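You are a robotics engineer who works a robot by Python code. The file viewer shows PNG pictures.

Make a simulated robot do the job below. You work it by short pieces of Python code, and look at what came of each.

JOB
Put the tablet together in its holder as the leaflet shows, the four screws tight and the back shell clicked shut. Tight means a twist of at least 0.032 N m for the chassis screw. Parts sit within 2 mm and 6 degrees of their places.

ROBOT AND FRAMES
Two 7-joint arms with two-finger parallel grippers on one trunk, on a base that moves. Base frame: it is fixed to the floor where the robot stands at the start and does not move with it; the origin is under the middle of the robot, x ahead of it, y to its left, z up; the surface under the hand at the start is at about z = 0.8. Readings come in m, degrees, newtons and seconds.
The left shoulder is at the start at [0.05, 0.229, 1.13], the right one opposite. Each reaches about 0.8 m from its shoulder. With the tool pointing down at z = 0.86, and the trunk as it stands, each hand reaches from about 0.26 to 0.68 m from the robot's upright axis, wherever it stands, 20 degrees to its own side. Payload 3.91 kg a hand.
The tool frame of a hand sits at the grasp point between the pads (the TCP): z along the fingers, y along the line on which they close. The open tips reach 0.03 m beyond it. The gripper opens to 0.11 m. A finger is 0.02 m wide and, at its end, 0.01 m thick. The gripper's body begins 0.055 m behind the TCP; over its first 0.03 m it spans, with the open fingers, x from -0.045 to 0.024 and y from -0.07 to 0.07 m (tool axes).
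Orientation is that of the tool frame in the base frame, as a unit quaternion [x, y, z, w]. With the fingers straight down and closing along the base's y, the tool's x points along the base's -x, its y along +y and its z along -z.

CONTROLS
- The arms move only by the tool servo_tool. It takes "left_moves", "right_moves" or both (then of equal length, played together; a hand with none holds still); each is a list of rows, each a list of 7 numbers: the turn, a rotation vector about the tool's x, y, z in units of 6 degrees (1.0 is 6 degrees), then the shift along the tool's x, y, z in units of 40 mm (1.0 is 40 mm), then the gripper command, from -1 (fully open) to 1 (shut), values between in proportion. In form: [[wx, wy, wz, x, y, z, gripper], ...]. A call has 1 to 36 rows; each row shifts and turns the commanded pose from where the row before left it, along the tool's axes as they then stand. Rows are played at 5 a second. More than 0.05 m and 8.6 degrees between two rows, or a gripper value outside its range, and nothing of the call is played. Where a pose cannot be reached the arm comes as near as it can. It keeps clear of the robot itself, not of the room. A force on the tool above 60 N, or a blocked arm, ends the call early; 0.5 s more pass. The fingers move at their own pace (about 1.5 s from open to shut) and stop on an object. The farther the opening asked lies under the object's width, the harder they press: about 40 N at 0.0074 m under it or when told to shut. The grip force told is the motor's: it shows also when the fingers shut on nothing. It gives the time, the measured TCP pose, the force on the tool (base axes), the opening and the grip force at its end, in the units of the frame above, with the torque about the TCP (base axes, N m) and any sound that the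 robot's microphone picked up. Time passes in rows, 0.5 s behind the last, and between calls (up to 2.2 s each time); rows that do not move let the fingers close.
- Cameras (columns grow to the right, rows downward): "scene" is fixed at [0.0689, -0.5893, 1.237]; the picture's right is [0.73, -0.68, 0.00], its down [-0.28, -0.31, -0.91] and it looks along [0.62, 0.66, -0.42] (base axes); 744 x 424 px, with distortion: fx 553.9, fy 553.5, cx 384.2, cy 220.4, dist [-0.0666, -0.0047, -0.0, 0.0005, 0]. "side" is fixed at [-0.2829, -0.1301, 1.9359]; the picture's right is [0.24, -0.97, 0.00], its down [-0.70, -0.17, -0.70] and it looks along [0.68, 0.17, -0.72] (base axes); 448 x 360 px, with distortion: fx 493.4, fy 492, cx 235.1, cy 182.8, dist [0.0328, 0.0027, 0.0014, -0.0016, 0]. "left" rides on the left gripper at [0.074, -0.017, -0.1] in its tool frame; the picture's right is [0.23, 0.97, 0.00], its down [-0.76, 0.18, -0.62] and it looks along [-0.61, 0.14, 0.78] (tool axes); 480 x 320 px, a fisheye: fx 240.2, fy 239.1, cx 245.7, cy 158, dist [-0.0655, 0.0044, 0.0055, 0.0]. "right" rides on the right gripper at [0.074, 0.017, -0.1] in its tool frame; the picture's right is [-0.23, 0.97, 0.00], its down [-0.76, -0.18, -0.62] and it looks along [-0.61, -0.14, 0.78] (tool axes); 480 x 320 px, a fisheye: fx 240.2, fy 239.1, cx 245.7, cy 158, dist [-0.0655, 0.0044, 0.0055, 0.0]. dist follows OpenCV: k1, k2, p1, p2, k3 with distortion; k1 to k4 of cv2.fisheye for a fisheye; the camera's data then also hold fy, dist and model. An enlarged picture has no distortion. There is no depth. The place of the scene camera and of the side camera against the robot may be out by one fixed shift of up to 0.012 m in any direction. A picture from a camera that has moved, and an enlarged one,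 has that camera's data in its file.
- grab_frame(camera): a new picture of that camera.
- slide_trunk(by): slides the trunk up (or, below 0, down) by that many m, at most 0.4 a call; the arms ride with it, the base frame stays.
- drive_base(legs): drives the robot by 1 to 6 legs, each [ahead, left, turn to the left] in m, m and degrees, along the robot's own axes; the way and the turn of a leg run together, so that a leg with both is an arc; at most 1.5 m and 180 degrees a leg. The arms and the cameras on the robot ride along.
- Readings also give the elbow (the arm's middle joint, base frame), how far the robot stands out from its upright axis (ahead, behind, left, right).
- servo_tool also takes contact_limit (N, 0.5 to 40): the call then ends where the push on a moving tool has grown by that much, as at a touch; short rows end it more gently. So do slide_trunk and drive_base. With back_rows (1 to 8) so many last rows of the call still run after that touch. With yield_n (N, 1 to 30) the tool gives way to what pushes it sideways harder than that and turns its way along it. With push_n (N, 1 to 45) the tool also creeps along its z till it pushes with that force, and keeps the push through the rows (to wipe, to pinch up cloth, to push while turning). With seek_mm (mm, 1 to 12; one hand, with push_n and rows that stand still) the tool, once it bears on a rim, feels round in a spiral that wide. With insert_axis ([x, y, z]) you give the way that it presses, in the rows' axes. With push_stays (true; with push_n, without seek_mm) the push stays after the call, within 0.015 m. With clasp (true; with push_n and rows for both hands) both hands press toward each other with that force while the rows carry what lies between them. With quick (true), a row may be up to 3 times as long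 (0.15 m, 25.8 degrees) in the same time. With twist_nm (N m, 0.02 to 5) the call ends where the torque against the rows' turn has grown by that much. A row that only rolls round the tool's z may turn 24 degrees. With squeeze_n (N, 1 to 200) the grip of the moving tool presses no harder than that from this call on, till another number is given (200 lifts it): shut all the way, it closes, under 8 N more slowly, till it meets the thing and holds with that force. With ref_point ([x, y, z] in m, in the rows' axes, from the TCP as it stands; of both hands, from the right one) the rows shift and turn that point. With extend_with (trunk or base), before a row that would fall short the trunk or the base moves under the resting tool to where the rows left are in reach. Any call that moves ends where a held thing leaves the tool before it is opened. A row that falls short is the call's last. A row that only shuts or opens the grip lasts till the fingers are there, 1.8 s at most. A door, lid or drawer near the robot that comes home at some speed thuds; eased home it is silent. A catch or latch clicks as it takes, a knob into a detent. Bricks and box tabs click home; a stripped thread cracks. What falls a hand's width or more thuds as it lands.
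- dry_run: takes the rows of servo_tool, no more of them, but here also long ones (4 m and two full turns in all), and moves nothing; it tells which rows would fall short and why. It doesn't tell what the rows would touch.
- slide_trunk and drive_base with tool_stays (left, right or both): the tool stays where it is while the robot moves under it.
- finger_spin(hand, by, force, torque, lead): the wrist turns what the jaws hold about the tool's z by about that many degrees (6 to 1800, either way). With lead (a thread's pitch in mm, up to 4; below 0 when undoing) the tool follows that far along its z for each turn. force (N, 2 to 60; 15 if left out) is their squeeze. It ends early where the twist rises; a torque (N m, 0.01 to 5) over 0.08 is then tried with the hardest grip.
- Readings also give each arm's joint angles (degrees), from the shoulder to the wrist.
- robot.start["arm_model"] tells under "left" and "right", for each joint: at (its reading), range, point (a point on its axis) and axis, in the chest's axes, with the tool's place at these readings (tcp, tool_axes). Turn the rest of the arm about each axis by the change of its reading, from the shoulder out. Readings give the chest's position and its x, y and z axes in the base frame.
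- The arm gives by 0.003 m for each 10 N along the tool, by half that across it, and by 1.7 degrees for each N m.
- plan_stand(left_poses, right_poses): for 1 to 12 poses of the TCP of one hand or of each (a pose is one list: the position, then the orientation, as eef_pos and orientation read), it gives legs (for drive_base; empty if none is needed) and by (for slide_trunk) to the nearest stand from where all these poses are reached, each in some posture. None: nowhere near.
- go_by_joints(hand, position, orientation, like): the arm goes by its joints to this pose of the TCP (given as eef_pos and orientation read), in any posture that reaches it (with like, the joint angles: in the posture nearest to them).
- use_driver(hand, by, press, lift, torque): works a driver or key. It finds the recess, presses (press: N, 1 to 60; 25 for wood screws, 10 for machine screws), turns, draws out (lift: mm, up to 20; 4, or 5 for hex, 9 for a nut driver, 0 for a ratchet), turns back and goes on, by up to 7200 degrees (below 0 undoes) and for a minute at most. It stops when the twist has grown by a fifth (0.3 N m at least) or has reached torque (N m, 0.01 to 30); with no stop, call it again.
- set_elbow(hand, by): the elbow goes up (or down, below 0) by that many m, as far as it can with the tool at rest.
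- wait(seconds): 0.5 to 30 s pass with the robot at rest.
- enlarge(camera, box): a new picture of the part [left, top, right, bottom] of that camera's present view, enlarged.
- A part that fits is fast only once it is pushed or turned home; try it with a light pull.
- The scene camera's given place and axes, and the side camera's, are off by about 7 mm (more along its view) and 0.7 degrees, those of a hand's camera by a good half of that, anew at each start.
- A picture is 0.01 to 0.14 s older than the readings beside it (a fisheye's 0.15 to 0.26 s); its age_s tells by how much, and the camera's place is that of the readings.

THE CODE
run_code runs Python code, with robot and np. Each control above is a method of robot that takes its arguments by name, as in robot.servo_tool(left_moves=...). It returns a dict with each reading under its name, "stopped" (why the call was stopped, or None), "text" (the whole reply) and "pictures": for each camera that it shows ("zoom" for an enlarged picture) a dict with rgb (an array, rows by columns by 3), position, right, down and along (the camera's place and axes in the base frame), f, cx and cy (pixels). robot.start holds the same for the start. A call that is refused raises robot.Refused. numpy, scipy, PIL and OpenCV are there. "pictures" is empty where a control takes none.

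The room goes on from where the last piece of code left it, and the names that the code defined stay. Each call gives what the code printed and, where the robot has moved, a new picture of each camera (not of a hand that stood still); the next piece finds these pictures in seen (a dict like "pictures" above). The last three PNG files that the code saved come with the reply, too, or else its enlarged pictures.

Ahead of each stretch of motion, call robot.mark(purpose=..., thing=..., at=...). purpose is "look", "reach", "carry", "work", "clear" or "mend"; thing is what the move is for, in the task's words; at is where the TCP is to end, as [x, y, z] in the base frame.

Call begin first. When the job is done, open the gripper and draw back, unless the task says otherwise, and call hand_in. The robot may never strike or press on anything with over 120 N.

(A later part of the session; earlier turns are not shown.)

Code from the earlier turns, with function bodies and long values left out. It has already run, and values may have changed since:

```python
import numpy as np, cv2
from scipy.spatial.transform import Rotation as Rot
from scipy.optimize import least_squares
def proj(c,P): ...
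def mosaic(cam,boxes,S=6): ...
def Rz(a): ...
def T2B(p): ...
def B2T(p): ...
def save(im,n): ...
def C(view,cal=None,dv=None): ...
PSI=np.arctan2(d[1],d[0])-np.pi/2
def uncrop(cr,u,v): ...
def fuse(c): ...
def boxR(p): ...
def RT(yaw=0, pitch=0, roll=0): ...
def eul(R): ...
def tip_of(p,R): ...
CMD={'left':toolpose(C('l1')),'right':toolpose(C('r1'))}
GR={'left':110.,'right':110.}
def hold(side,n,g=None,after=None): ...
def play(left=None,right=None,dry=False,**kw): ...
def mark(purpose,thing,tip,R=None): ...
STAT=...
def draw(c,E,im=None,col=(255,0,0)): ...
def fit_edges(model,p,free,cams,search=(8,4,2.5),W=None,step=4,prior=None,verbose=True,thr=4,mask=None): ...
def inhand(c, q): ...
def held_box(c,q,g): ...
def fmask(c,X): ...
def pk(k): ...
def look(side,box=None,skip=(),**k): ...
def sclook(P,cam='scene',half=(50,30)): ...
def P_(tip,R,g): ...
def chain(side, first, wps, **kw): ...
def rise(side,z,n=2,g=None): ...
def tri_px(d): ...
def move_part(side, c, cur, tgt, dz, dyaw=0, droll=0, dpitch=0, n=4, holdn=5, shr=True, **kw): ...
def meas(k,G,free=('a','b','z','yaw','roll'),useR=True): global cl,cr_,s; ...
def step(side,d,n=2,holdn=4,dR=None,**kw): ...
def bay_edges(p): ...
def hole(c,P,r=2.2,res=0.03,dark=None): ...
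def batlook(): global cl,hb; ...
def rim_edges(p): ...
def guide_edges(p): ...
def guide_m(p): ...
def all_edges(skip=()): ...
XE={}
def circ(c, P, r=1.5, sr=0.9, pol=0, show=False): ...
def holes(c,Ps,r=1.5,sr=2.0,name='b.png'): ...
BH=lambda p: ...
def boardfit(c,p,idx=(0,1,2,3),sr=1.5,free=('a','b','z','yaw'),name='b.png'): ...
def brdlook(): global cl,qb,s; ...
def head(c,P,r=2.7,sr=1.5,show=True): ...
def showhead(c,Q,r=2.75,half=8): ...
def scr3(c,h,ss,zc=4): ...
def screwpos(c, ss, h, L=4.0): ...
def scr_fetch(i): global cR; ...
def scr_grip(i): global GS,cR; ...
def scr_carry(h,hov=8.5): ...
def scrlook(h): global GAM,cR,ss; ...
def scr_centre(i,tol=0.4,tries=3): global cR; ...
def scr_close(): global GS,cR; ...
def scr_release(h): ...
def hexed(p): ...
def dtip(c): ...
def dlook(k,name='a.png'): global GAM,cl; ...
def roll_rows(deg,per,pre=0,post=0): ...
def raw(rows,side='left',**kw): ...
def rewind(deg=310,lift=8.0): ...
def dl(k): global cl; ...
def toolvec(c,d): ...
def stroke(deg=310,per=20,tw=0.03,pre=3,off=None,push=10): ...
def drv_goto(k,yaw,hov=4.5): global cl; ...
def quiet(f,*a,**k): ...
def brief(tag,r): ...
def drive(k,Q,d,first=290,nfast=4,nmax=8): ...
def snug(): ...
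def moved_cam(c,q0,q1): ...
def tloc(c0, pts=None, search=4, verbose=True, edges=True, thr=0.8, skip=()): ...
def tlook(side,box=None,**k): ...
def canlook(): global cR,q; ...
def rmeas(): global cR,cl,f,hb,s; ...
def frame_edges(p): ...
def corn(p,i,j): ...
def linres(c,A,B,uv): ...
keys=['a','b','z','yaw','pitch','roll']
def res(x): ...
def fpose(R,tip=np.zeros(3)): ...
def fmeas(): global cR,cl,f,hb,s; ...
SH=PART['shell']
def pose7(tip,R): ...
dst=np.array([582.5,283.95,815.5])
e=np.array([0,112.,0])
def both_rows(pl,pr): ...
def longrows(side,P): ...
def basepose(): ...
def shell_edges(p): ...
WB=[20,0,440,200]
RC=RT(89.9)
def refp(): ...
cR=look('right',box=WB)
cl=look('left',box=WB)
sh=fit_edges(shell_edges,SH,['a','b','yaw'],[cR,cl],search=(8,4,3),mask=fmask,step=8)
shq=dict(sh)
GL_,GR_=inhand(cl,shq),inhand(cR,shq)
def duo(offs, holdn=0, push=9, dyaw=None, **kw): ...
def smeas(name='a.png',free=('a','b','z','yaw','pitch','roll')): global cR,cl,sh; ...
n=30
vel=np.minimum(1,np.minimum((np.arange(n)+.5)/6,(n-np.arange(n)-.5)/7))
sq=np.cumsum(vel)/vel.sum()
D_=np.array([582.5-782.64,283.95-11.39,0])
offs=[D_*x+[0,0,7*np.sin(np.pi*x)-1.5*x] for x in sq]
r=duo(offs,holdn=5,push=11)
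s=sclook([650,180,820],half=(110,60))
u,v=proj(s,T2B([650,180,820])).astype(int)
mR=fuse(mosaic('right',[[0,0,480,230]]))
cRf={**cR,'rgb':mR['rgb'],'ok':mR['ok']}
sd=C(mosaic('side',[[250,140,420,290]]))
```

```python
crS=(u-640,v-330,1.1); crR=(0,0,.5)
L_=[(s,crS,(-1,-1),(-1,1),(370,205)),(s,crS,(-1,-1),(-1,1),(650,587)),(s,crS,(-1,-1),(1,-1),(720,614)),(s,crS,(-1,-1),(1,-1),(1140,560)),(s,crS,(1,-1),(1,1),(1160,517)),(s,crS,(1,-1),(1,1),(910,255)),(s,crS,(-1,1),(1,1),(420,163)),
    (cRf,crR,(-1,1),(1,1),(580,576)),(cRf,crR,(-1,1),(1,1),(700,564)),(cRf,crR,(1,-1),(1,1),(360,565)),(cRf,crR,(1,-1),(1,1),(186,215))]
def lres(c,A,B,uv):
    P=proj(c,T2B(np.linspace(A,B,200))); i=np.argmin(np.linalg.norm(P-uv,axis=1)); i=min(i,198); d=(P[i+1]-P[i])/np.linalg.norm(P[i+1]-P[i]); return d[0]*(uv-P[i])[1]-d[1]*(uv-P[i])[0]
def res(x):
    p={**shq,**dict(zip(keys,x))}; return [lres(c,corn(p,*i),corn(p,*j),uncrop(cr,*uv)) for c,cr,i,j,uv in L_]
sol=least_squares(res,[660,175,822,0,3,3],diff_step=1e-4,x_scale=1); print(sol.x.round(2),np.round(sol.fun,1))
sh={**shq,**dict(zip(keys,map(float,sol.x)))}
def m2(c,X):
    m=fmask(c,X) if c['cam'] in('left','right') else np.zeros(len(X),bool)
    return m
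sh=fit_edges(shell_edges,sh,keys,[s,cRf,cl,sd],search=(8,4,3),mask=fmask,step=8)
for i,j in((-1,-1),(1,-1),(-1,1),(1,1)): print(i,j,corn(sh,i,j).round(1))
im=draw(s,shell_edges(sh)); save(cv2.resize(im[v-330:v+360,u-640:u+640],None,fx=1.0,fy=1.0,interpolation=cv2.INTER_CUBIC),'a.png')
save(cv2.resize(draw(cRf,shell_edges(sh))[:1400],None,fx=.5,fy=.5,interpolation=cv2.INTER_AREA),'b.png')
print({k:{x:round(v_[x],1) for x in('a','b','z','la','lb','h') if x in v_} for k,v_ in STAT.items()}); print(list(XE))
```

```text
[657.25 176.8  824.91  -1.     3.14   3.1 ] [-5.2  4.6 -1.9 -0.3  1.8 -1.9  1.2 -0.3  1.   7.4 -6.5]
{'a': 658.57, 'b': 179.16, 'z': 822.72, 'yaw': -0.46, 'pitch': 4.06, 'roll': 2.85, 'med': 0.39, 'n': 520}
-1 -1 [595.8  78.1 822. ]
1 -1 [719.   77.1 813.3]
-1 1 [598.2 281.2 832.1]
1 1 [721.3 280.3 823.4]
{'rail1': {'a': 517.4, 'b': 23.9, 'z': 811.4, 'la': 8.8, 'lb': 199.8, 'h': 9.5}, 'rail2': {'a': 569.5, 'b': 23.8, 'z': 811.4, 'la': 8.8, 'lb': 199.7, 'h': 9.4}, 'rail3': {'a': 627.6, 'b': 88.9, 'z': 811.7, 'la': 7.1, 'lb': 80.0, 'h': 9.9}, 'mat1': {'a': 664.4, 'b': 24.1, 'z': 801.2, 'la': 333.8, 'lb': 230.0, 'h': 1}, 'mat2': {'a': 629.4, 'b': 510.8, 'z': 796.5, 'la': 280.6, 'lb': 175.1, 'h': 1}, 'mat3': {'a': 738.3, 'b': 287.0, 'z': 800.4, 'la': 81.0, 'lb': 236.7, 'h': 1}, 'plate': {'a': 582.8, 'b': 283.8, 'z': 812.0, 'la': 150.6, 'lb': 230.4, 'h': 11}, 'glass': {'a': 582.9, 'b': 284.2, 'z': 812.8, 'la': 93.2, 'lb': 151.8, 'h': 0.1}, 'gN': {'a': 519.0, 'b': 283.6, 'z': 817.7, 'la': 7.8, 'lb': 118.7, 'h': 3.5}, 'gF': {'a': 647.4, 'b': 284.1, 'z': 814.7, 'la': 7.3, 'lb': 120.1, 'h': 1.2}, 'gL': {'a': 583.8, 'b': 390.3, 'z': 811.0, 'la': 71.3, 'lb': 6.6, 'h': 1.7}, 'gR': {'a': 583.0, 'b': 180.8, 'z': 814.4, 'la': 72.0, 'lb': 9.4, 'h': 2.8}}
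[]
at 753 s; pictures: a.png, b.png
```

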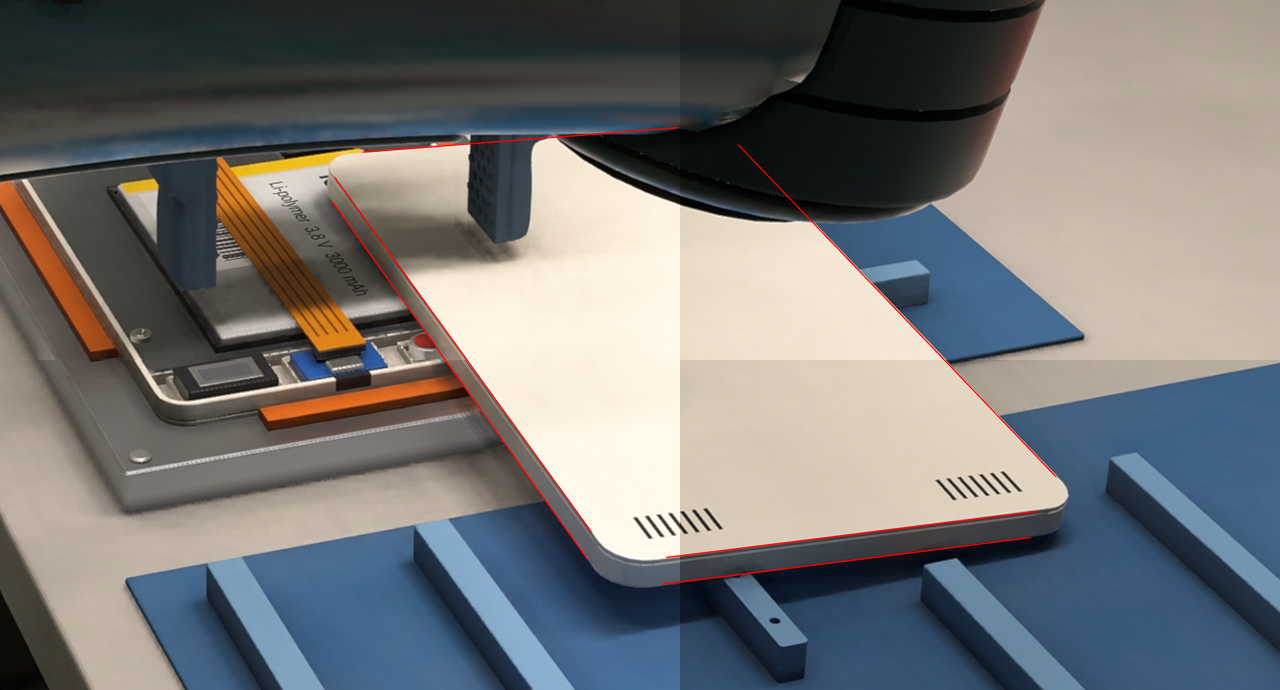

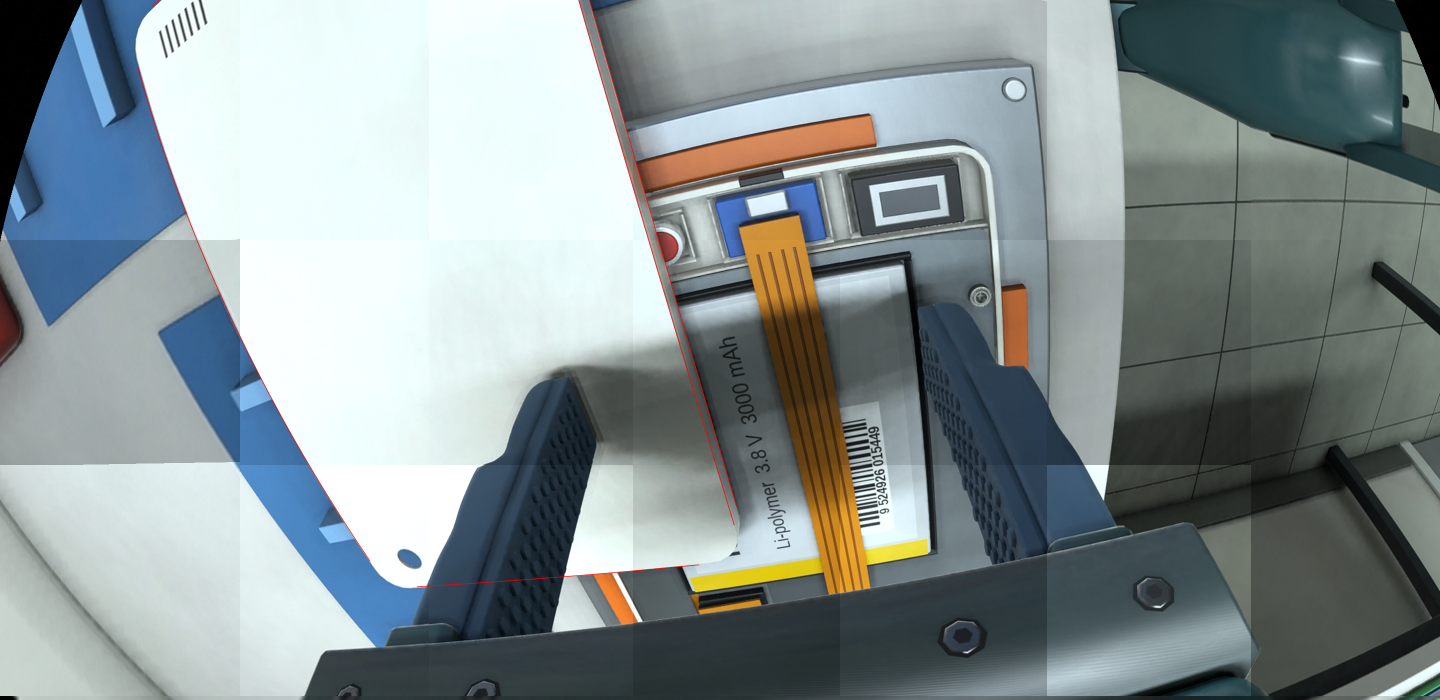

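```python
for s_,db in(('right',51.4),('left',-51.4)): CMD[s_]=(CMD[s_][0]+T2B([0,db,0]),CMD[s_][1])
Rsh=boxR(sh); csh=np.array([sh['a'],sh['b'],sh['z']]); RH=Rz(PSI)@Rsh@Rz(PSI).T@RT(90)
def beside(sg,gap,dep): return csh+Rsh@[0,sg*(101.7+10+gap),-dep]
print(beside(1,5,5.5),beside(-1,5,5.5),eul(RH))
mark('mend','back shell',beside(-1,0,6.5),RH)
tl,tr=tip_of(*CMD['left']),tip_of(*CMD['right'])
pl=[P_(tl+o,RC,76) for o in([0,3,1.5],[0,7,6])]; pr=[P_(tr+o,RC,76) for o in([0,-3,1.5],[0,-7,6])]
pr=chain('right',pr,[(tr+[8,-30,14],RC,None),(beside(-1,7,-22),RH,None),(beside(-1,5,5.0),RH,None)],v=17,rad=14)
pl=chain('left',pl,[(tl+[20,4,16],RC,None),(beside(1,8,-20),RH,None),(beside(1,5,5.0),RH,None)],v=17,rad=14,n=len(pr)-2)
print(len(pl),len(pr),[round(float(tip_of(*a_[:2])[1]-tip_of(*b_[:2])[1])) for a_,b_ in zip(pl,pr)])
print([round(float((Rsh.T@(tip_of(*b_[:2])-csh))[2]),1) for b_ in pr]); print([round(float((Rsh.T@(tip_of(*b_[:2])-csh))[1]),1) for b_ in pr])
pl+=hold('left',4,after=pl); pr+=hold('right',4,after=pr)
play(left=pl,right=pr,dry=True);
```

```text
[659.5259 295.9898 823.0307] [656.8492  62.8926 811.4507] [89.3421 -2.8438  4.0659]
17 17 [126, 134, 137, 146, 158, 168, 177, 185, 193, 201, 209, 217, 225, 235, 235, 234, 233]
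[4.8, 9.5, 10.9, 14.7, 18.7, 19.6, 19.9, 20.2, 20.5, 20.8, 21.1, 21.4, 21.7, 17.3, 5.1, -2.5, -5.0]
[41.3, 37.5, 34.2, 25.5, 11.1, -3.3, -17.5, -31.8, -46.1, -60.4, -74.6, -88.9, -103.2, -116.1, -117.4, -116.9, -116.7]
21 rows: every row is in reach
at 753 s; pictures: scene, side
```

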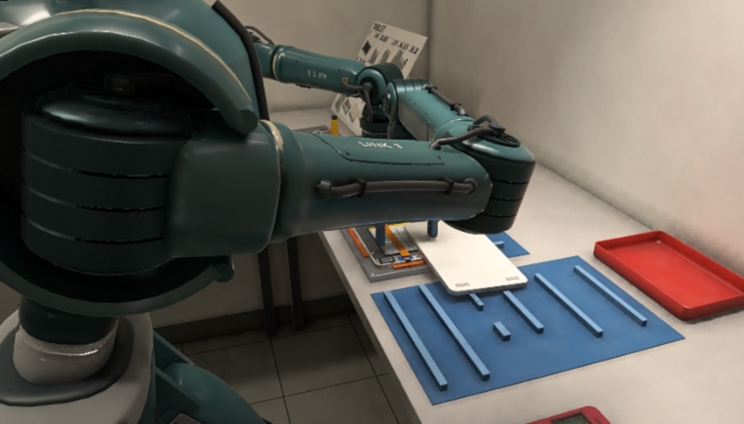

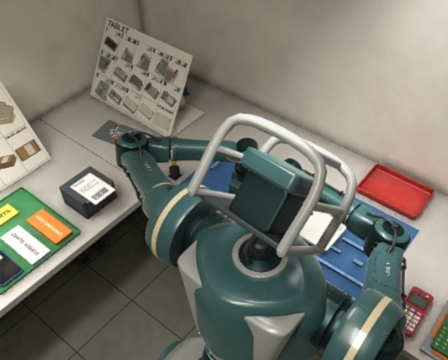

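```python
pl=[P_(tl+o,RC,76) for o in([0,3,1.5],[0,7,6])]; pr=[P_(tr+o,RC,76) for o in([0,-3,1.5],[0,-7,6])]
pr=chain('right',pr,[(tr+[8,-30,14],RC,None),(beside(-1,0,-20),RH,None),(beside(-1,5,-7),RH,None)],v=17,rad=14)
pl=chain('left',pl,[(tl+[20,4,16],RC,None),(beside(1,10,-18),RH,None),(beside(1,5,-7),RH,None)],v=17,rad=14,n=len(pr)-2)
pl+=hold('left',4,after=pl); pr+=hold('right',4,after=pr)
r=play(left=pl,right=pr)
def inshell(c,p=None):
    p=p or sh; Rs_=boxR(p); return (Rs_.T@(c['tip']-[p['a'],p['b'],p['z']])).round(2),Rot.from_matrix(Rs_.T@Rz(PSI).T@c['R']@(Rz(PSI).T@RT(90)).T).as_euler('ZYX',degrees=True).round(2)
def smeas2(h,free=keys,prior=None,scene=True,skip=()):
    global cR,cl,sh,s
    cR=look('right',box=WB,skip=skip); cl=look('left',box=WB,skip=skip); cs=[cR,cl]
    if scene: s=sclook([h['a'],h['b'],h['z']],half=(100,55)); cs.append(s)
    sh=fit_edges(shell_edges,h,list(free),cs,search=(8,4,3),mask=fmask,step=8,prior=prior or dict(z=.5,pitch=.4,roll=.3))
    print('  right in shell',*inshell(cR),' left',*inshell(cl))
    im=np.vstack([cv2.resize(draw(c,shell_edges(sh))[0:1100,300:2600],None,fx=.55,fy=.55,interpolation=cv2.INTER_AREA) for c in(cR,cl)]); save(im,'a.png')
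sh0=dict(sh); smeas2(sh0,skip=('rim',))
```

```text
t 756.7 rows 20 stopped: None ["left joints allow a turn about the tool's z of: [130.0, -210.0]", "right joints allow a turn about the tool's z of: [200.0, -150.0]"]
  left tip [660.9 295.9 835.2] cmd [660.4 295.4 835.5] ypr [89.4 -2.9  4.1] F [0.1 0.3 0.7] M [ 0.01 -0.    0.04] w 75.7 grip 0.0 q [  72   49  -78  100 -101   95  -40]
  right tip [659.7  64.7 825.8] cmd [657.7  62.3 823.9] ypr [89.4 -2.7  4.2] F [ 0.1  0.  -0.8] M [-0.   -0.01  0.  ] w 75.2 grip 0.1 q [ 75  12 -84  82  80 -90 -20]
  loc: pts 7 med 0.24 edges 298 med 0.26 tip [659.5   64.87 824.12] ypr [89.42 -2.61  4.08] | read [659.4  64.5 824.5] [89.44 -2.69  4.1 ] | cmd [657.73  62.26 823.9 ]
  loc: pts 0 med 0.00 edges 127 med 0.16 tip [661.03 294.97 835.95] ypr [89.36 -2.81  4.12] | read [660.9 295.9 835.8] [89.43 -2.93  4.14] | cmd [660.41 295.36 835.48]
{'a': 658.88, 'b': 179.61, 'z': 822.05, 'yaw': -0.23, 'pitch': 4.31, 'roll': 2.68, 'med': 0.21, 'n': 268}
  right in shell [   0.91 -114.51    7.49] [-0.16 -0.24 -0.05]  left [  0.64 115.9    8.58] [-0.21 -0.2   0.16]
at 757 s; pictures: scene, right, left, side, a.png
```

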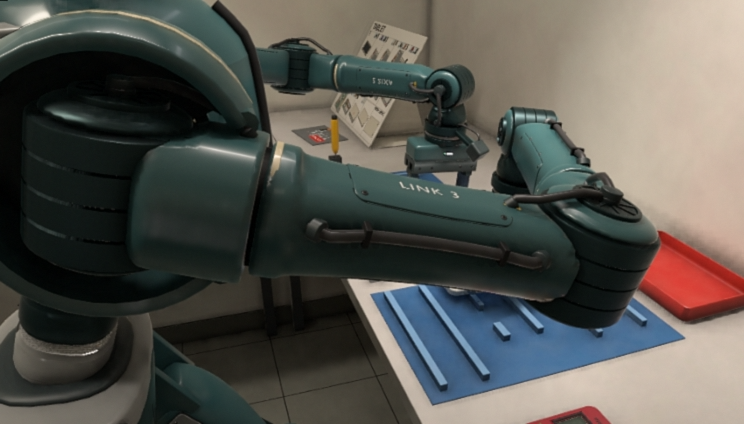

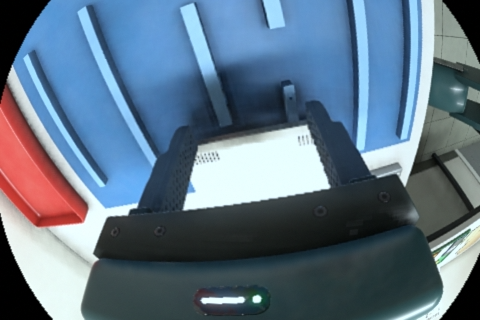

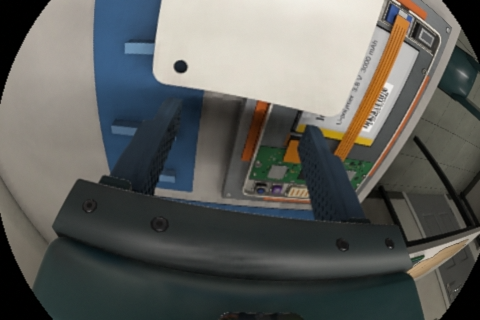

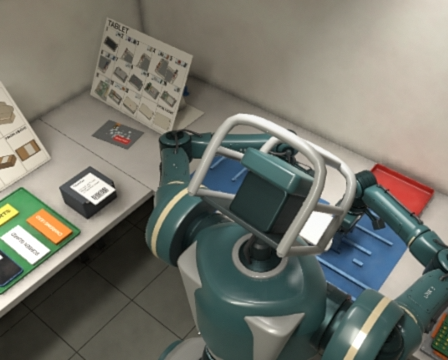

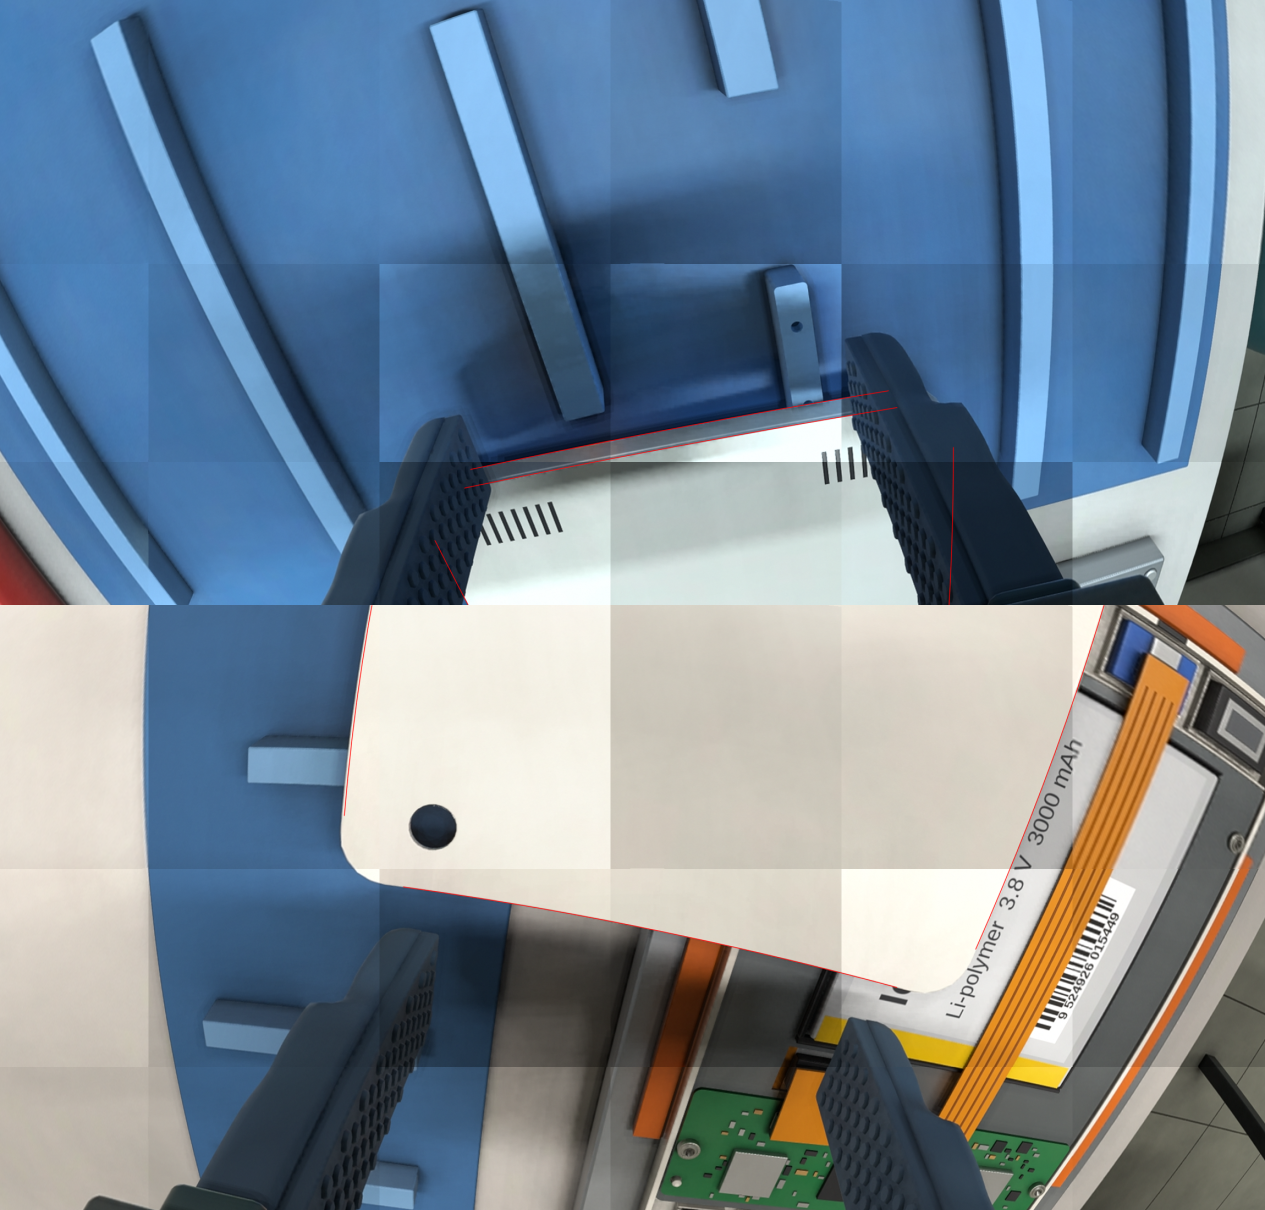

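```python
tl,tr=tip_of(*CMD['left']),tip_of(*CMD['right'])
fr=(.12,.35,.62,.85,.97,1)
pl=[P_(tl+Rsh@np.array([0,-1.2*f_**2,-13.0*f_]),RH,76) for f_ in fr]; pr=[P_(tr+Rsh@np.array([.4*f_,1.6*f_**2,-13.2*f_]),RH,76) for f_ in fr]
pl+=hold('left',4,after=pl); pr+=hold('right',4,after=pr)
r=play(left=pl,right=pr,contact_limit=4)
smeas2({**sh0,**{k:(sh0[k]+sh[k])/2 for k in keys}},skip=('rim',),scene=False)
```

```text
t 758.9 rows 10 stopped: None ["left joints allow a turn about the tool's z of: [130.0, -210.0]", "right joints allow a turn about the tool's z of: [210.0, -150.0]"]
  left tip [659.6 293.9 823.1] cmd [659.5 294.8 822.5] ypr [89.4 -2.9  4.1] F [0.3 0.9 0.1] M [ 0.03 -0.03  0.03] w 75.7 grip 0.0 q [  71   48  -79   99 -102   94  -40]
  right tip [659.   68.2 811.2] cmd [657.2  64.5 810.8] ypr [89.4 -2.7  4.2] F [0.  0.1 0.1] M [ 0.   -0.03  0.  ] w 75.2 grip 0.0 q [ 74  11 -84  81  78 -89 -21]
  loc: pts 7 med 0.40 edges 306 med 0.31 tip [658.48  67.66 810.6 ] ypr [89.42 -2.6   4.12] | read [658.8  67.7 810.4] [89.44 -2.7   4.13] | cmd [657.22  64.52 810.8 ]
  loc: pts 0 med 0.00 edges 128 med 0.13 tip [660.17 293.72 822.66] ypr [89.35 -2.8   4.08] | read [659.7 294.7 823. ] [89.38 -2.91  4.13] | cmd [659.48 294.82 822.47]
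{'a': 659.09, 'b': 179.45, 'z': 822.22, 'yaw': -0.18, 'pitch': 4.4, 'roll': 2.81, 'med': 0.21, 'n': 207}
  right in shell [   0.64 -112.23   -6.12] [-0.2  -0.3  -0.18]  left [  0.68 114.16  -5.11] [-0.25 -0.34  0.02]
at 759 s; pictures: scene, right, left, side, a.png
```

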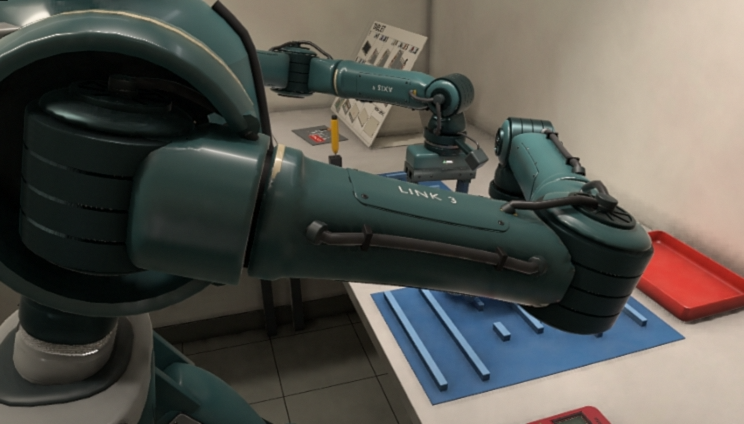

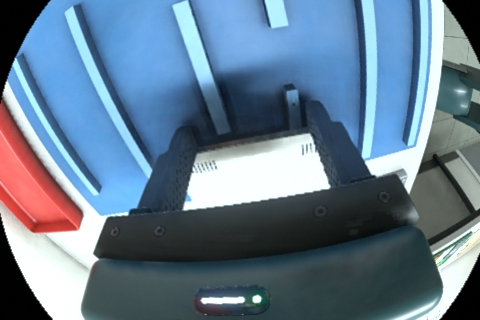

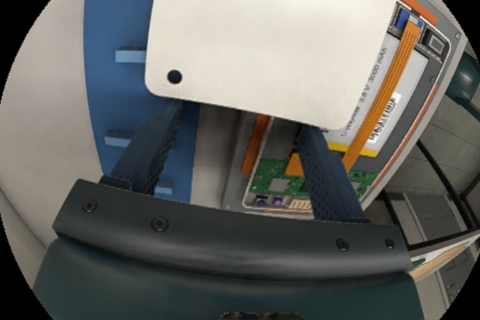

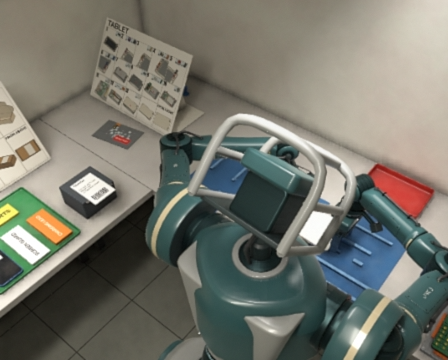

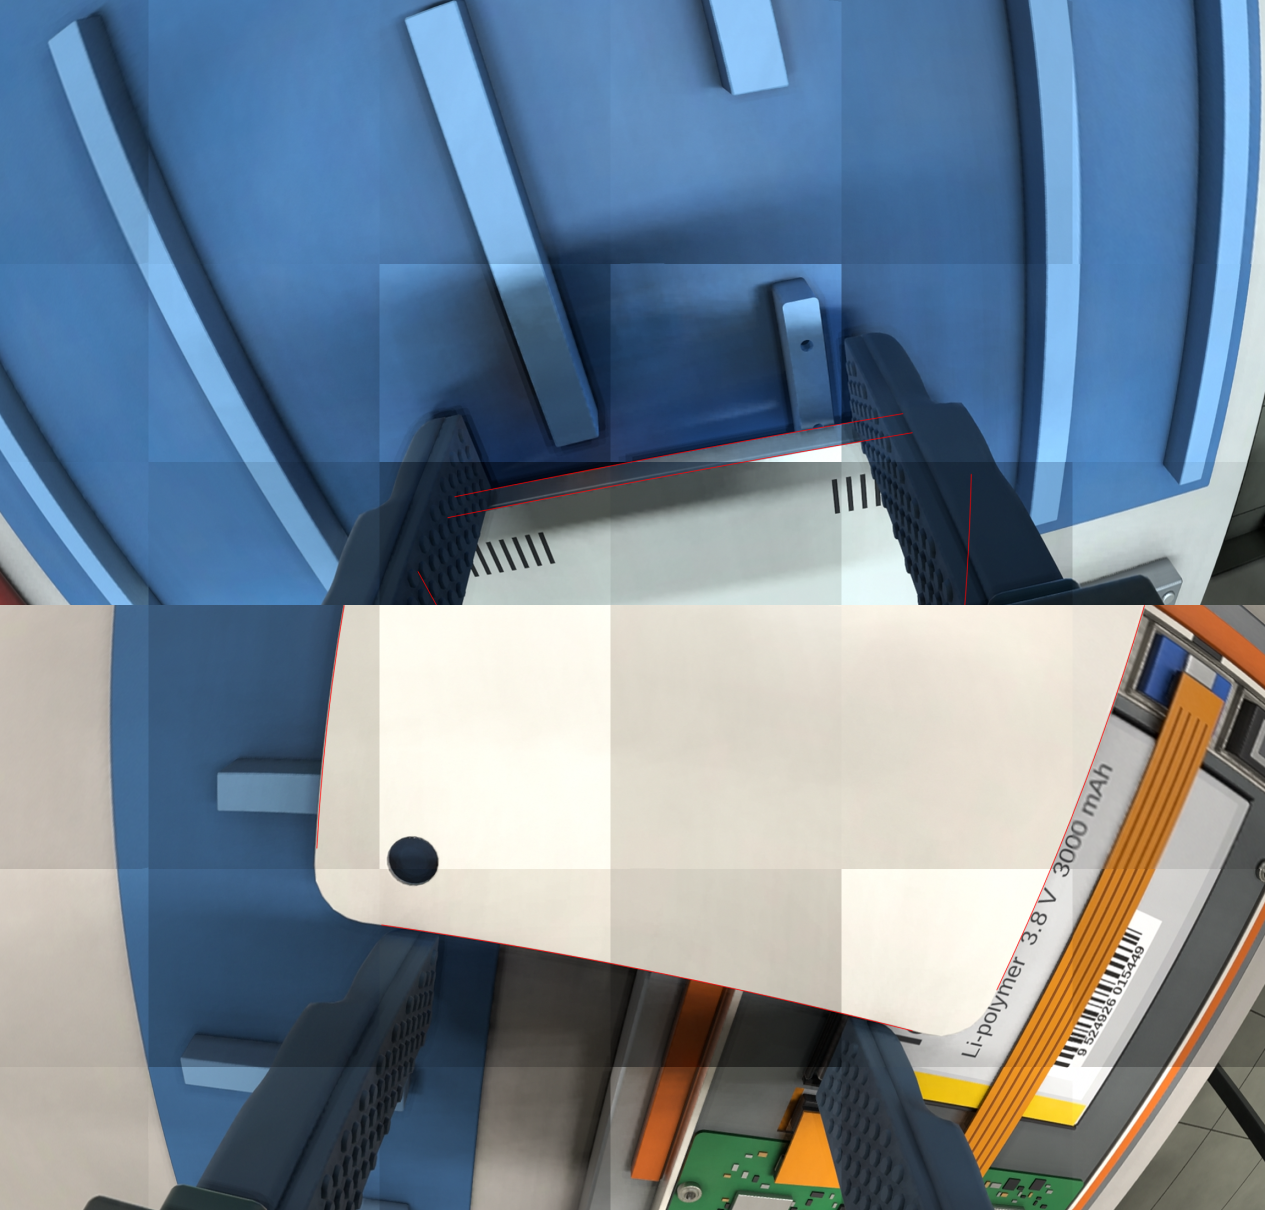

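```python
tl,tr=tip_of(*CMD['left']),tip_of(*CMD['right'])
def tilt(R,deg,ax=None):
    ax=Rsh[:,0] if ax is None else np.array(ax,float); return Rot.from_rotvec(Rz(PSI)@ax*np.radians(deg)).as_matrix()@R
seq=[(1.2,0,.6,0),(2.3,.3,1,0),(2.9,.9,1,.2),(3.6,1.6,1,.4),(4.3,2.3,1,.6),(5.0,3.0,1,.8),(5.6,3.6,1,1)]
pl=[P_(tl+Rsh@np.array([0,-a_,-1.0*d_]),tilt(RH,-1.3*k_),76) for a_,b_,d_,k_ in seq]; pr=[P_(tr+Rsh@np.array([0,b_,-.5*d_]),tilt(RH,1.3*k_),76) for a_,b_,d_,k_ in seq]
pl+=hold('left',4,after=pl); pr+=hold('right',4,after=pr)
r=play(left=pl,right=pr); print(B2T(r['left_mean force'])/1e3,B2T(r['right_mean force'])/1e3)
smeas2(sh,skip=('rim',),scene=False)
```

```text
t 761.2 rows 11 stopped: None ["left joints allow a turn about the tool's z of: [130.0, -210.0]", "right joints allow a turn about the tool's z of: [210.0, -150.0]"]
  left tip [659.4 290.4 820. ] cmd [659.3 289.3 821.2] ypr [89.4 -2.1  4.1] F [0.  4.7 0.3] M [ 0.1   0.01 -0.02] w 75.7 grip 0.1 q [  70   48  -79   99 -102   93  -40]
  right tip [658.5  67.8 808.6] cmd [657.2  68.1 810.5] ypr [89.4 -3.6  4.2] F [-0.7 -5.2  0.1] M [-0.15 -0.    0.06] w 75.2 grip 0.0 q [ 73  11 -84  82  78 -88 -21]
[0.2936 4.9296 0.01  ] [-0.3893 -4.7424 -0.16  ]
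  loc: pts 7 med 0.67 edges 321 med 0.34 tip [658.5   68.15 809.69] ypr [89.38 -3.49  4.16] | read [659.   68.1 809.9] [89.35 -3.65  4.22] | cmd [657.22  68.14 810.48]
  loc: pts 0 med 0.00 edges 135 med 0.12 tip [659.93 290.59 821.07] ypr [89.43 -2.    4.15] | read [659.5 291.3 820.6] [89.45 -2.08  4.2 ] | cmd [659.34 289.27 821.2 ]
{'a': 640.93, 'b': 197.46, 'z': 796.73, 'yaw': 1.14, 'pitch': 5.89, 'roll': 0.42, 'med': 0.26, 'n': 196}
  right in shell [  13.57 -129.52   15.38] [-1.49 -1.75  3.23]  left [18.24 92.92 25.68] [-1.55 -1.75  1.74]
at 761 s; pictures: scene, side, a.png
```

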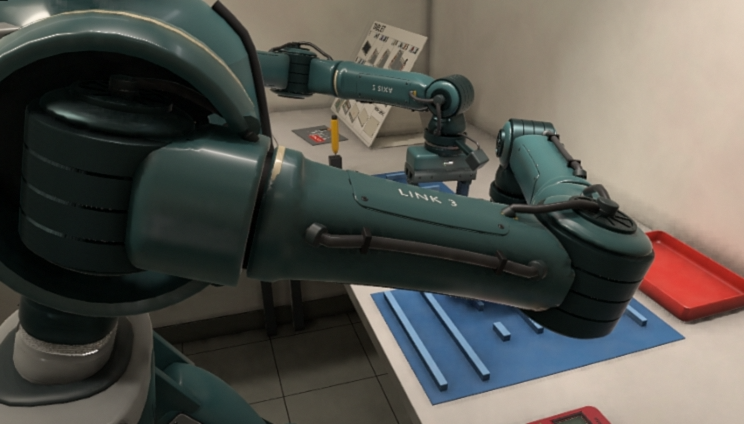

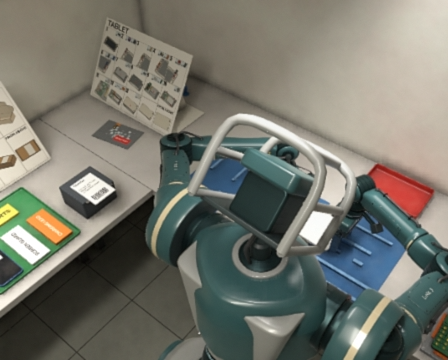

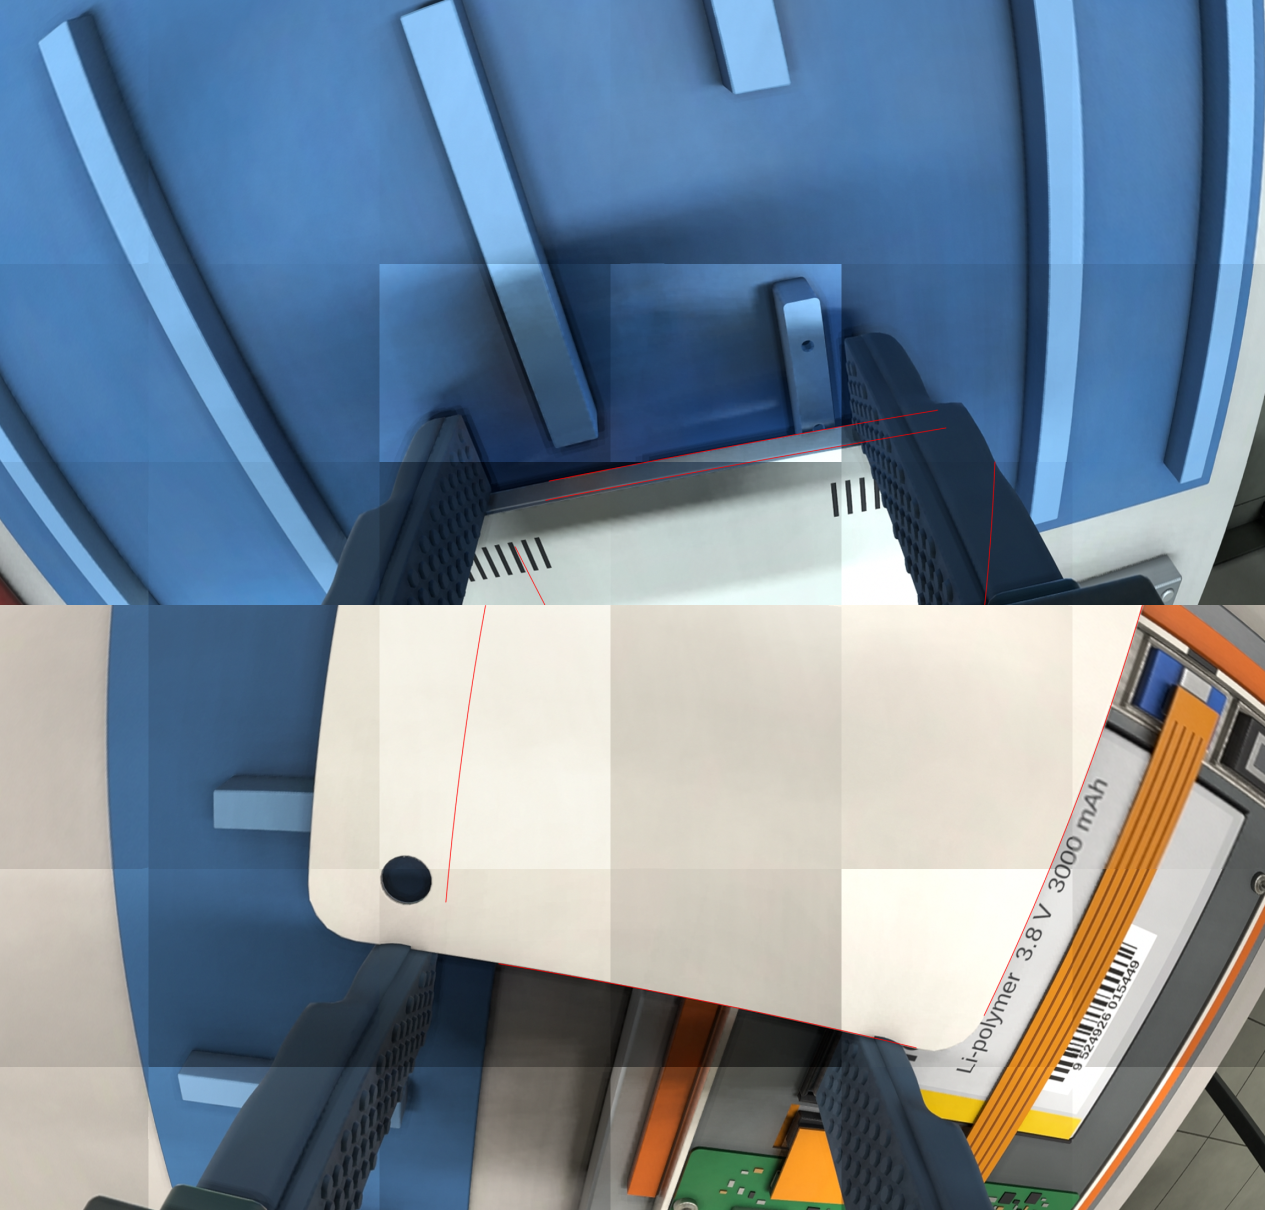

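```python
sh={**sh0,'a':659.0,'b':179.4,'z':822.4,'yaw':-.3,'pitch':4.3,'roll':2.8}
tl,tr=tip_of(*CMD['left']),tip_of(*CMD['right'])
pl=[P_(tl+Rsh@np.array([0,-3.5*f_,0]),CMD['left'][1],76) for f_ in(.25,.5,.75,1)]; pr=[P_(tr+Rsh@np.array([0,3.5*f_,0]),CMD['right'][1],76) for f_ in(.25,.5,.75,1)]
pl+=hold('left',4,after=pl); pr+=hold('right',4,after=pr)
r=play(left=pl,right=pr); print(B2T(r['left_mean force'])/1e3,B2T(r['right_mean force'])/1e3)
cR=look('right',box=WB,skip=('rim',)); cl=look('left',box=WB,skip=('rim',))
def fit2(h,cs,free=('a','b','z','yaw','pitch','roll'),search=(10,6,4,3)): return fit_edges(shell_edges,h,list(free),cs,search=search,mask=fmask,step=8,prior=dict(a=.5,b=.5,z=.15,yaw=.3,pitch=.1,roll=.1))
def show2(h,name='a.png'): save(np.vstack([cv2.resize(draw(c,shell_edges(h))[0:1100,300:2600],None,fx=.55,fy=.55,interpolation=cv2.INTER_AREA) for c in(cR,cl)]),name)
sh1=fit2(sh,[cR,cl]); print(*inshell(cR,sh1),*inshell(cl,sh1)); show2(sh1)
```

```text
t 762.9 rows 8 stopped: None ["left joints allow a turn about the tool's z of: [130.0, -210.0]", "right joints allow a turn about the tool's z of: [210.0, -150.0]"]
  left tip [659.4 290.8 820.2] cmd [659.3 285.8 821. ] ypr [89.6 -2.5  4.1] F [ 0.8 12.8  1.4] M [ 0.29  0.09 -0.09] w 75.7 grip 0.1 q [  70   48  -79   99 -102   93  -40]
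  right tip [659.3  68.9 809.2] cmd [657.3  71.6 810.7] ypr [89.5 -2.9  4.4] F [ -1.2 -12.5   0.4] M [-0.29  0.03  0.19] w 75.2 grip 0.1 q [ 73  11 -84  81  78 -88 -21]
[ 0.2471 11.9444  1.11  ] [ -0.5836 -12.7773  -0.17  ]
  loc: pts 7 med 0.55 edges 321 med 0.36 tip [658.54  68.82 809.14] ypr [89.46 -2.83  4.28] | read [659.3  69.2 809.2] [89.53 -2.96  4.35] | cmd [657.26  71.64 810.66]
  loc: pts 0 med 0.00 edges 135 med 0.08 tip [659.84 291.19 821.3 ] ypr [89.5  -2.51  4.2 ] | read [659.8 290.9 820.9] [89.52 -2.54  4.23] | cmd [659.3  285.78 821.03]
{'a': 659.59, 'b': 180.05, 'z': 822.39, 'yaw': -0.05, 'pitch': 4.25, 'roll': 2.68, 'med': 0.26, 'n': 208}
[   0.03 -111.73   -8.07] [-0.28  0.    0.18] [  0.24 110.97  -6.27] [-0.26 -0.07 -0.14]
at 763 s; pictures: scene, side, a.png
```

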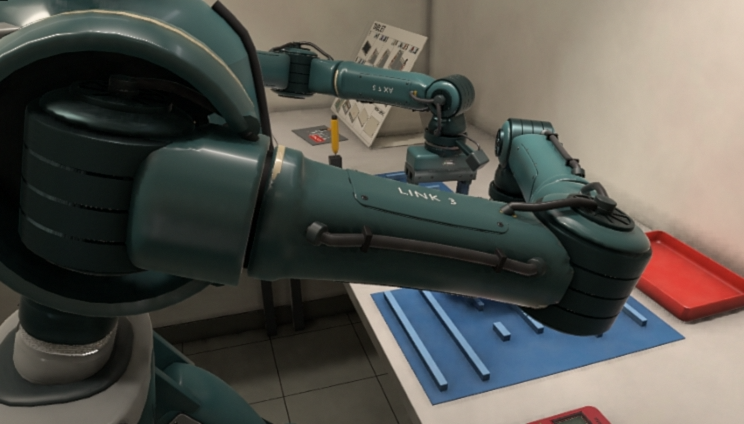

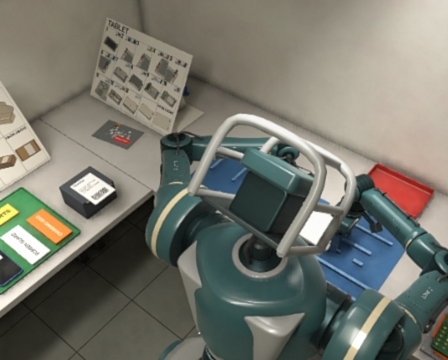

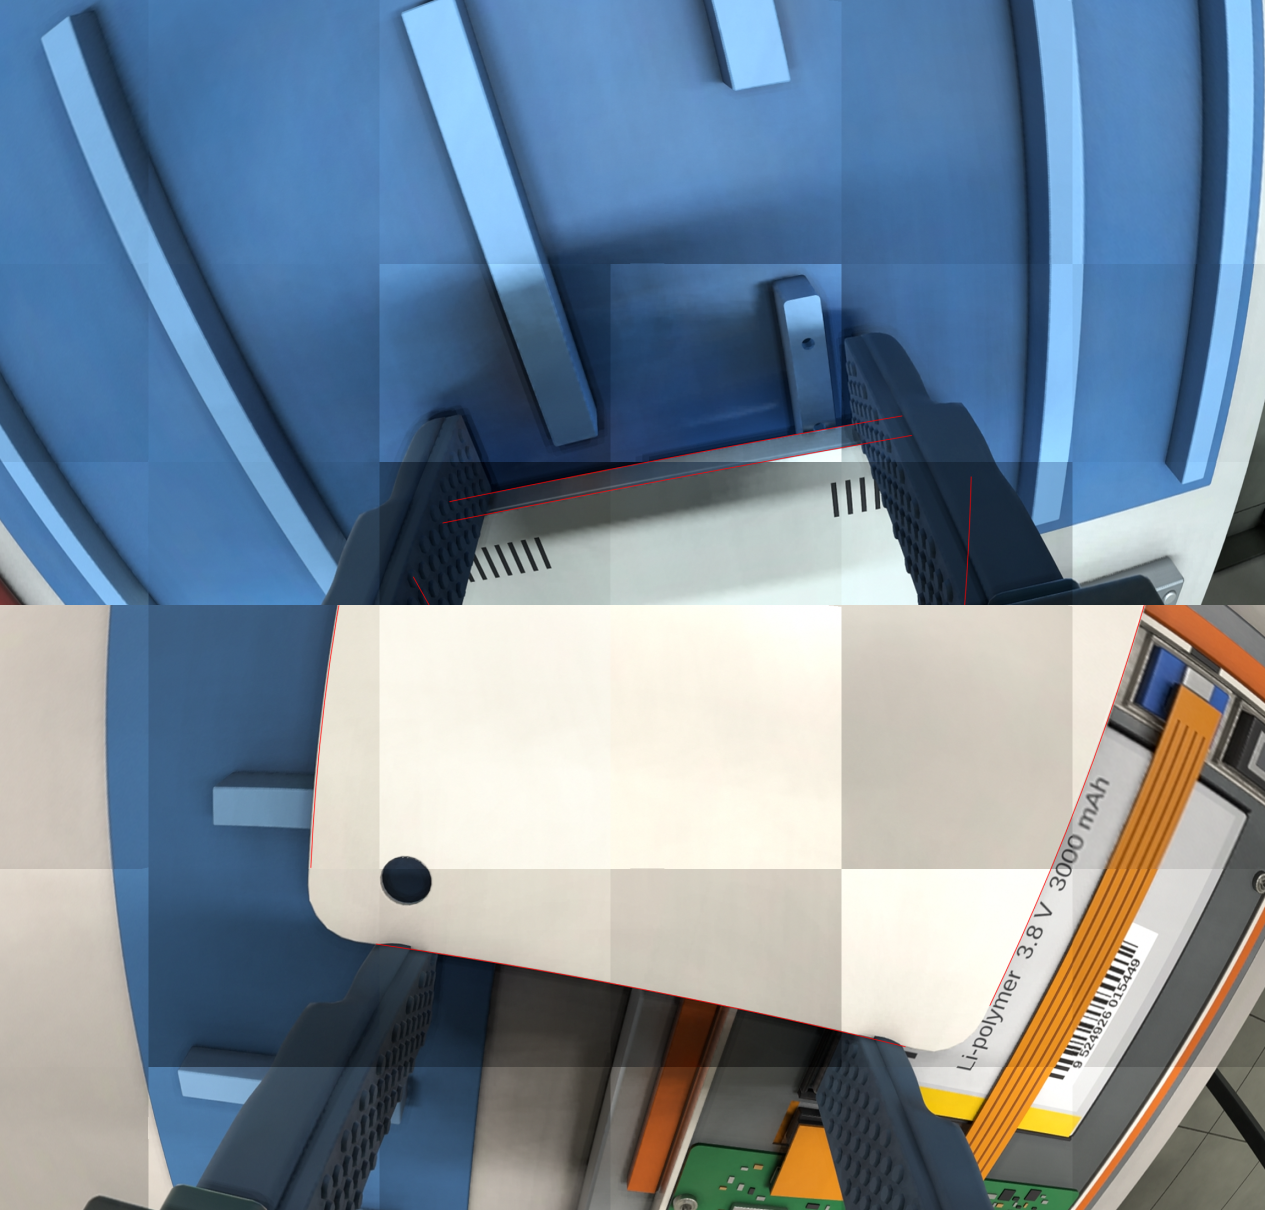

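```python
def rigid(c0,d,rv,fr,sq=None,holdn=4,**kw):
    # both hands as one body: shift d (mm) and turn rv (deg, table axes) about c0; sq: extra squeeze per hand and row
    P={'left':[],'right':[]}; c0=np.array(c0,float); T={s_:tip_of(*CMD[s_]) for s_ in P}; ax=(T['left']-T['right']); ax/=np.linalg.norm(ax)
    for i,f_ in enumerate(fr):
        Q=Rot.from_rotvec(np.radians(rv)*f_).as_matrix()
        for s_,sg in(('left',-1),('right',1)):
            k=0 if sq is None else sq[min(i,len(sq)-1)]
            R=tilt(CMD[s_][1],sg*.15*k,np.cross(ax,[0,0,1])); P[s_].append(P_(c0+Q@(T[s_]+sg*k*ax-c0)+np.array(d)*f_,Rz(PSI)@Q@Rz(PSI).T@R,GR[s_]))
    for s_ in P: P[s_]+=hold(s_,holdn,after=P[s_])
    r=play(left=P['left'],right=P['right'],**kw)
    if 'left_mean force' in r: print('   mean F',(B2T(r['left_mean force'])/1e3).round(1),(B2T(r['right_mean force'])/1e3).round(1))
    return r
def ease(n): x=(np.arange(n)+1)/n; return list(x*x*(3-2*x))
shq={**sh1,'a':659.4,'yaw':-.15,'roll':2.72}; GL_,GR_=inhand(cl,shq),inhand(cR,shq)
rv=Rot.from_matrix(Rot.from_euler('z',-.1,degrees=True).as_matrix()@boxR(shq).T).as_rotvec(degrees=True); print(rv)
mark('carry','back shell',dst-e,RC)
r=rigid([shq['a'],shq['b'],shq['z']],[0,0,15],rv,[0,0,0]+ease(13),sq=[1,2,2.6])
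def smeas3(skip=('rim',),scene=False):
    global cR,cl,sh,s
    cR=look('right',box=WB,skip=skip); cl=look('left',box=WB,skip=skip); cs=[cR,cl]
    h1,h2=held_box(cR,shq,GR_),held_box(cl,shq,GL_)
    for h in(h1,h2): print('   model',{k:round(float(h[k]),2) for k in keys})
    pR=np.array([h1[k] for k in'abz'])+boxR(h1)@[0,-101.7,0]; pL=np.array([h2[k] for k in'abz'])+boxR(h2)@[0,101.7,0]; m=(pR+pL)/2; d=pL-pR
    h={**shq,'a':m[0],'b':m[1],'z':m[2],'yaw':-np.degrees(d[0]/d[1]),'roll':np.degrees(d[2]/d[1]),'pitch':(h1['pitch']+h2['pitch'])/2}; print('   both ',{k:round(float(h[k]),2) for k in keys})
    if scene: s=sclook(m,half=(80,48)); cs.append(s)
    sh=fit2(h,cs); show2(sh); return h
h=smeas3()
```

```text
[-2.728  -4.2478  0.151 ]
t 767.0 rows 20 stopped: None ["left joints allow a turn about the tool's z of: [130.0, -210.0]", "right joints allow a turn about the tool's z of: [200.0, -150.0]"]
  left tip [660.  291.7 829.3] cmd [659.3 283.  831. ] ypr [89.9 -0.2  0.1] F [ 1.2 19.  -0.9] M [ 0.49 -0.01 -0.05] w 75.7 grip 0.1 q [  70   51  -77  103 -103   90  -39]
  right tip [660.6  67.4 829. ] cmd [658.2  73.8 830.7] ypr [89.9 -0.4  0.2] F [ -1.2 -19.3  -0.3] M [-0.46  0.05  0.23] w 75.3 grip 0.8 q [ 76  11 -85  84  76 -91 -17]
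   mean F [ 0.6 19.   0.1] [ -0.9 -19.   -0.2]
  loc: pts 7 med 0.60 edges 312 med 0.26 tip [660.55  68.14 828.56] ypr [89.79 -0.29  0.07] | read [660.2  67.9 828.9] [89.84 -0.43  0.15] | cmd [658.25  73.8  830.71]
  loc: pts 0 med 0.00 edges 134 med 0.15 tip [660.27 290.85 829.44] ypr [89.82 -0.1   0.05] | read [660.4 291.9 830. ] [89.86 -0.22  0.13] | cmd [659.3  282.99 830.98]
   model {'a': 660.21, 'b': 179.86, 'z': 836.83, 'yaw': -0.04, 'pitch': 0.06, 'roll': 0.16}
   model {'a': 660.0, 'b': 179.86, 'z': 835.21, 'yaw': -0.02, 'pitch': 0.12, 'roll': 0.3}
   both  {'a': 660.1, 'b': 179.86, 'z': 836.15, 'yaw': 0.03, 'pitch': 0.09, 'roll': -0.23}
{'a': 660.33, 'b': 179.89, 'z': 836.18, 'yaw': 0.11, 'pitch': 0.07, 'roll': -0.25, 'med': 0.25, 'n': 207}
at 767 s; pictures: scene, right, left, side, a.png
```

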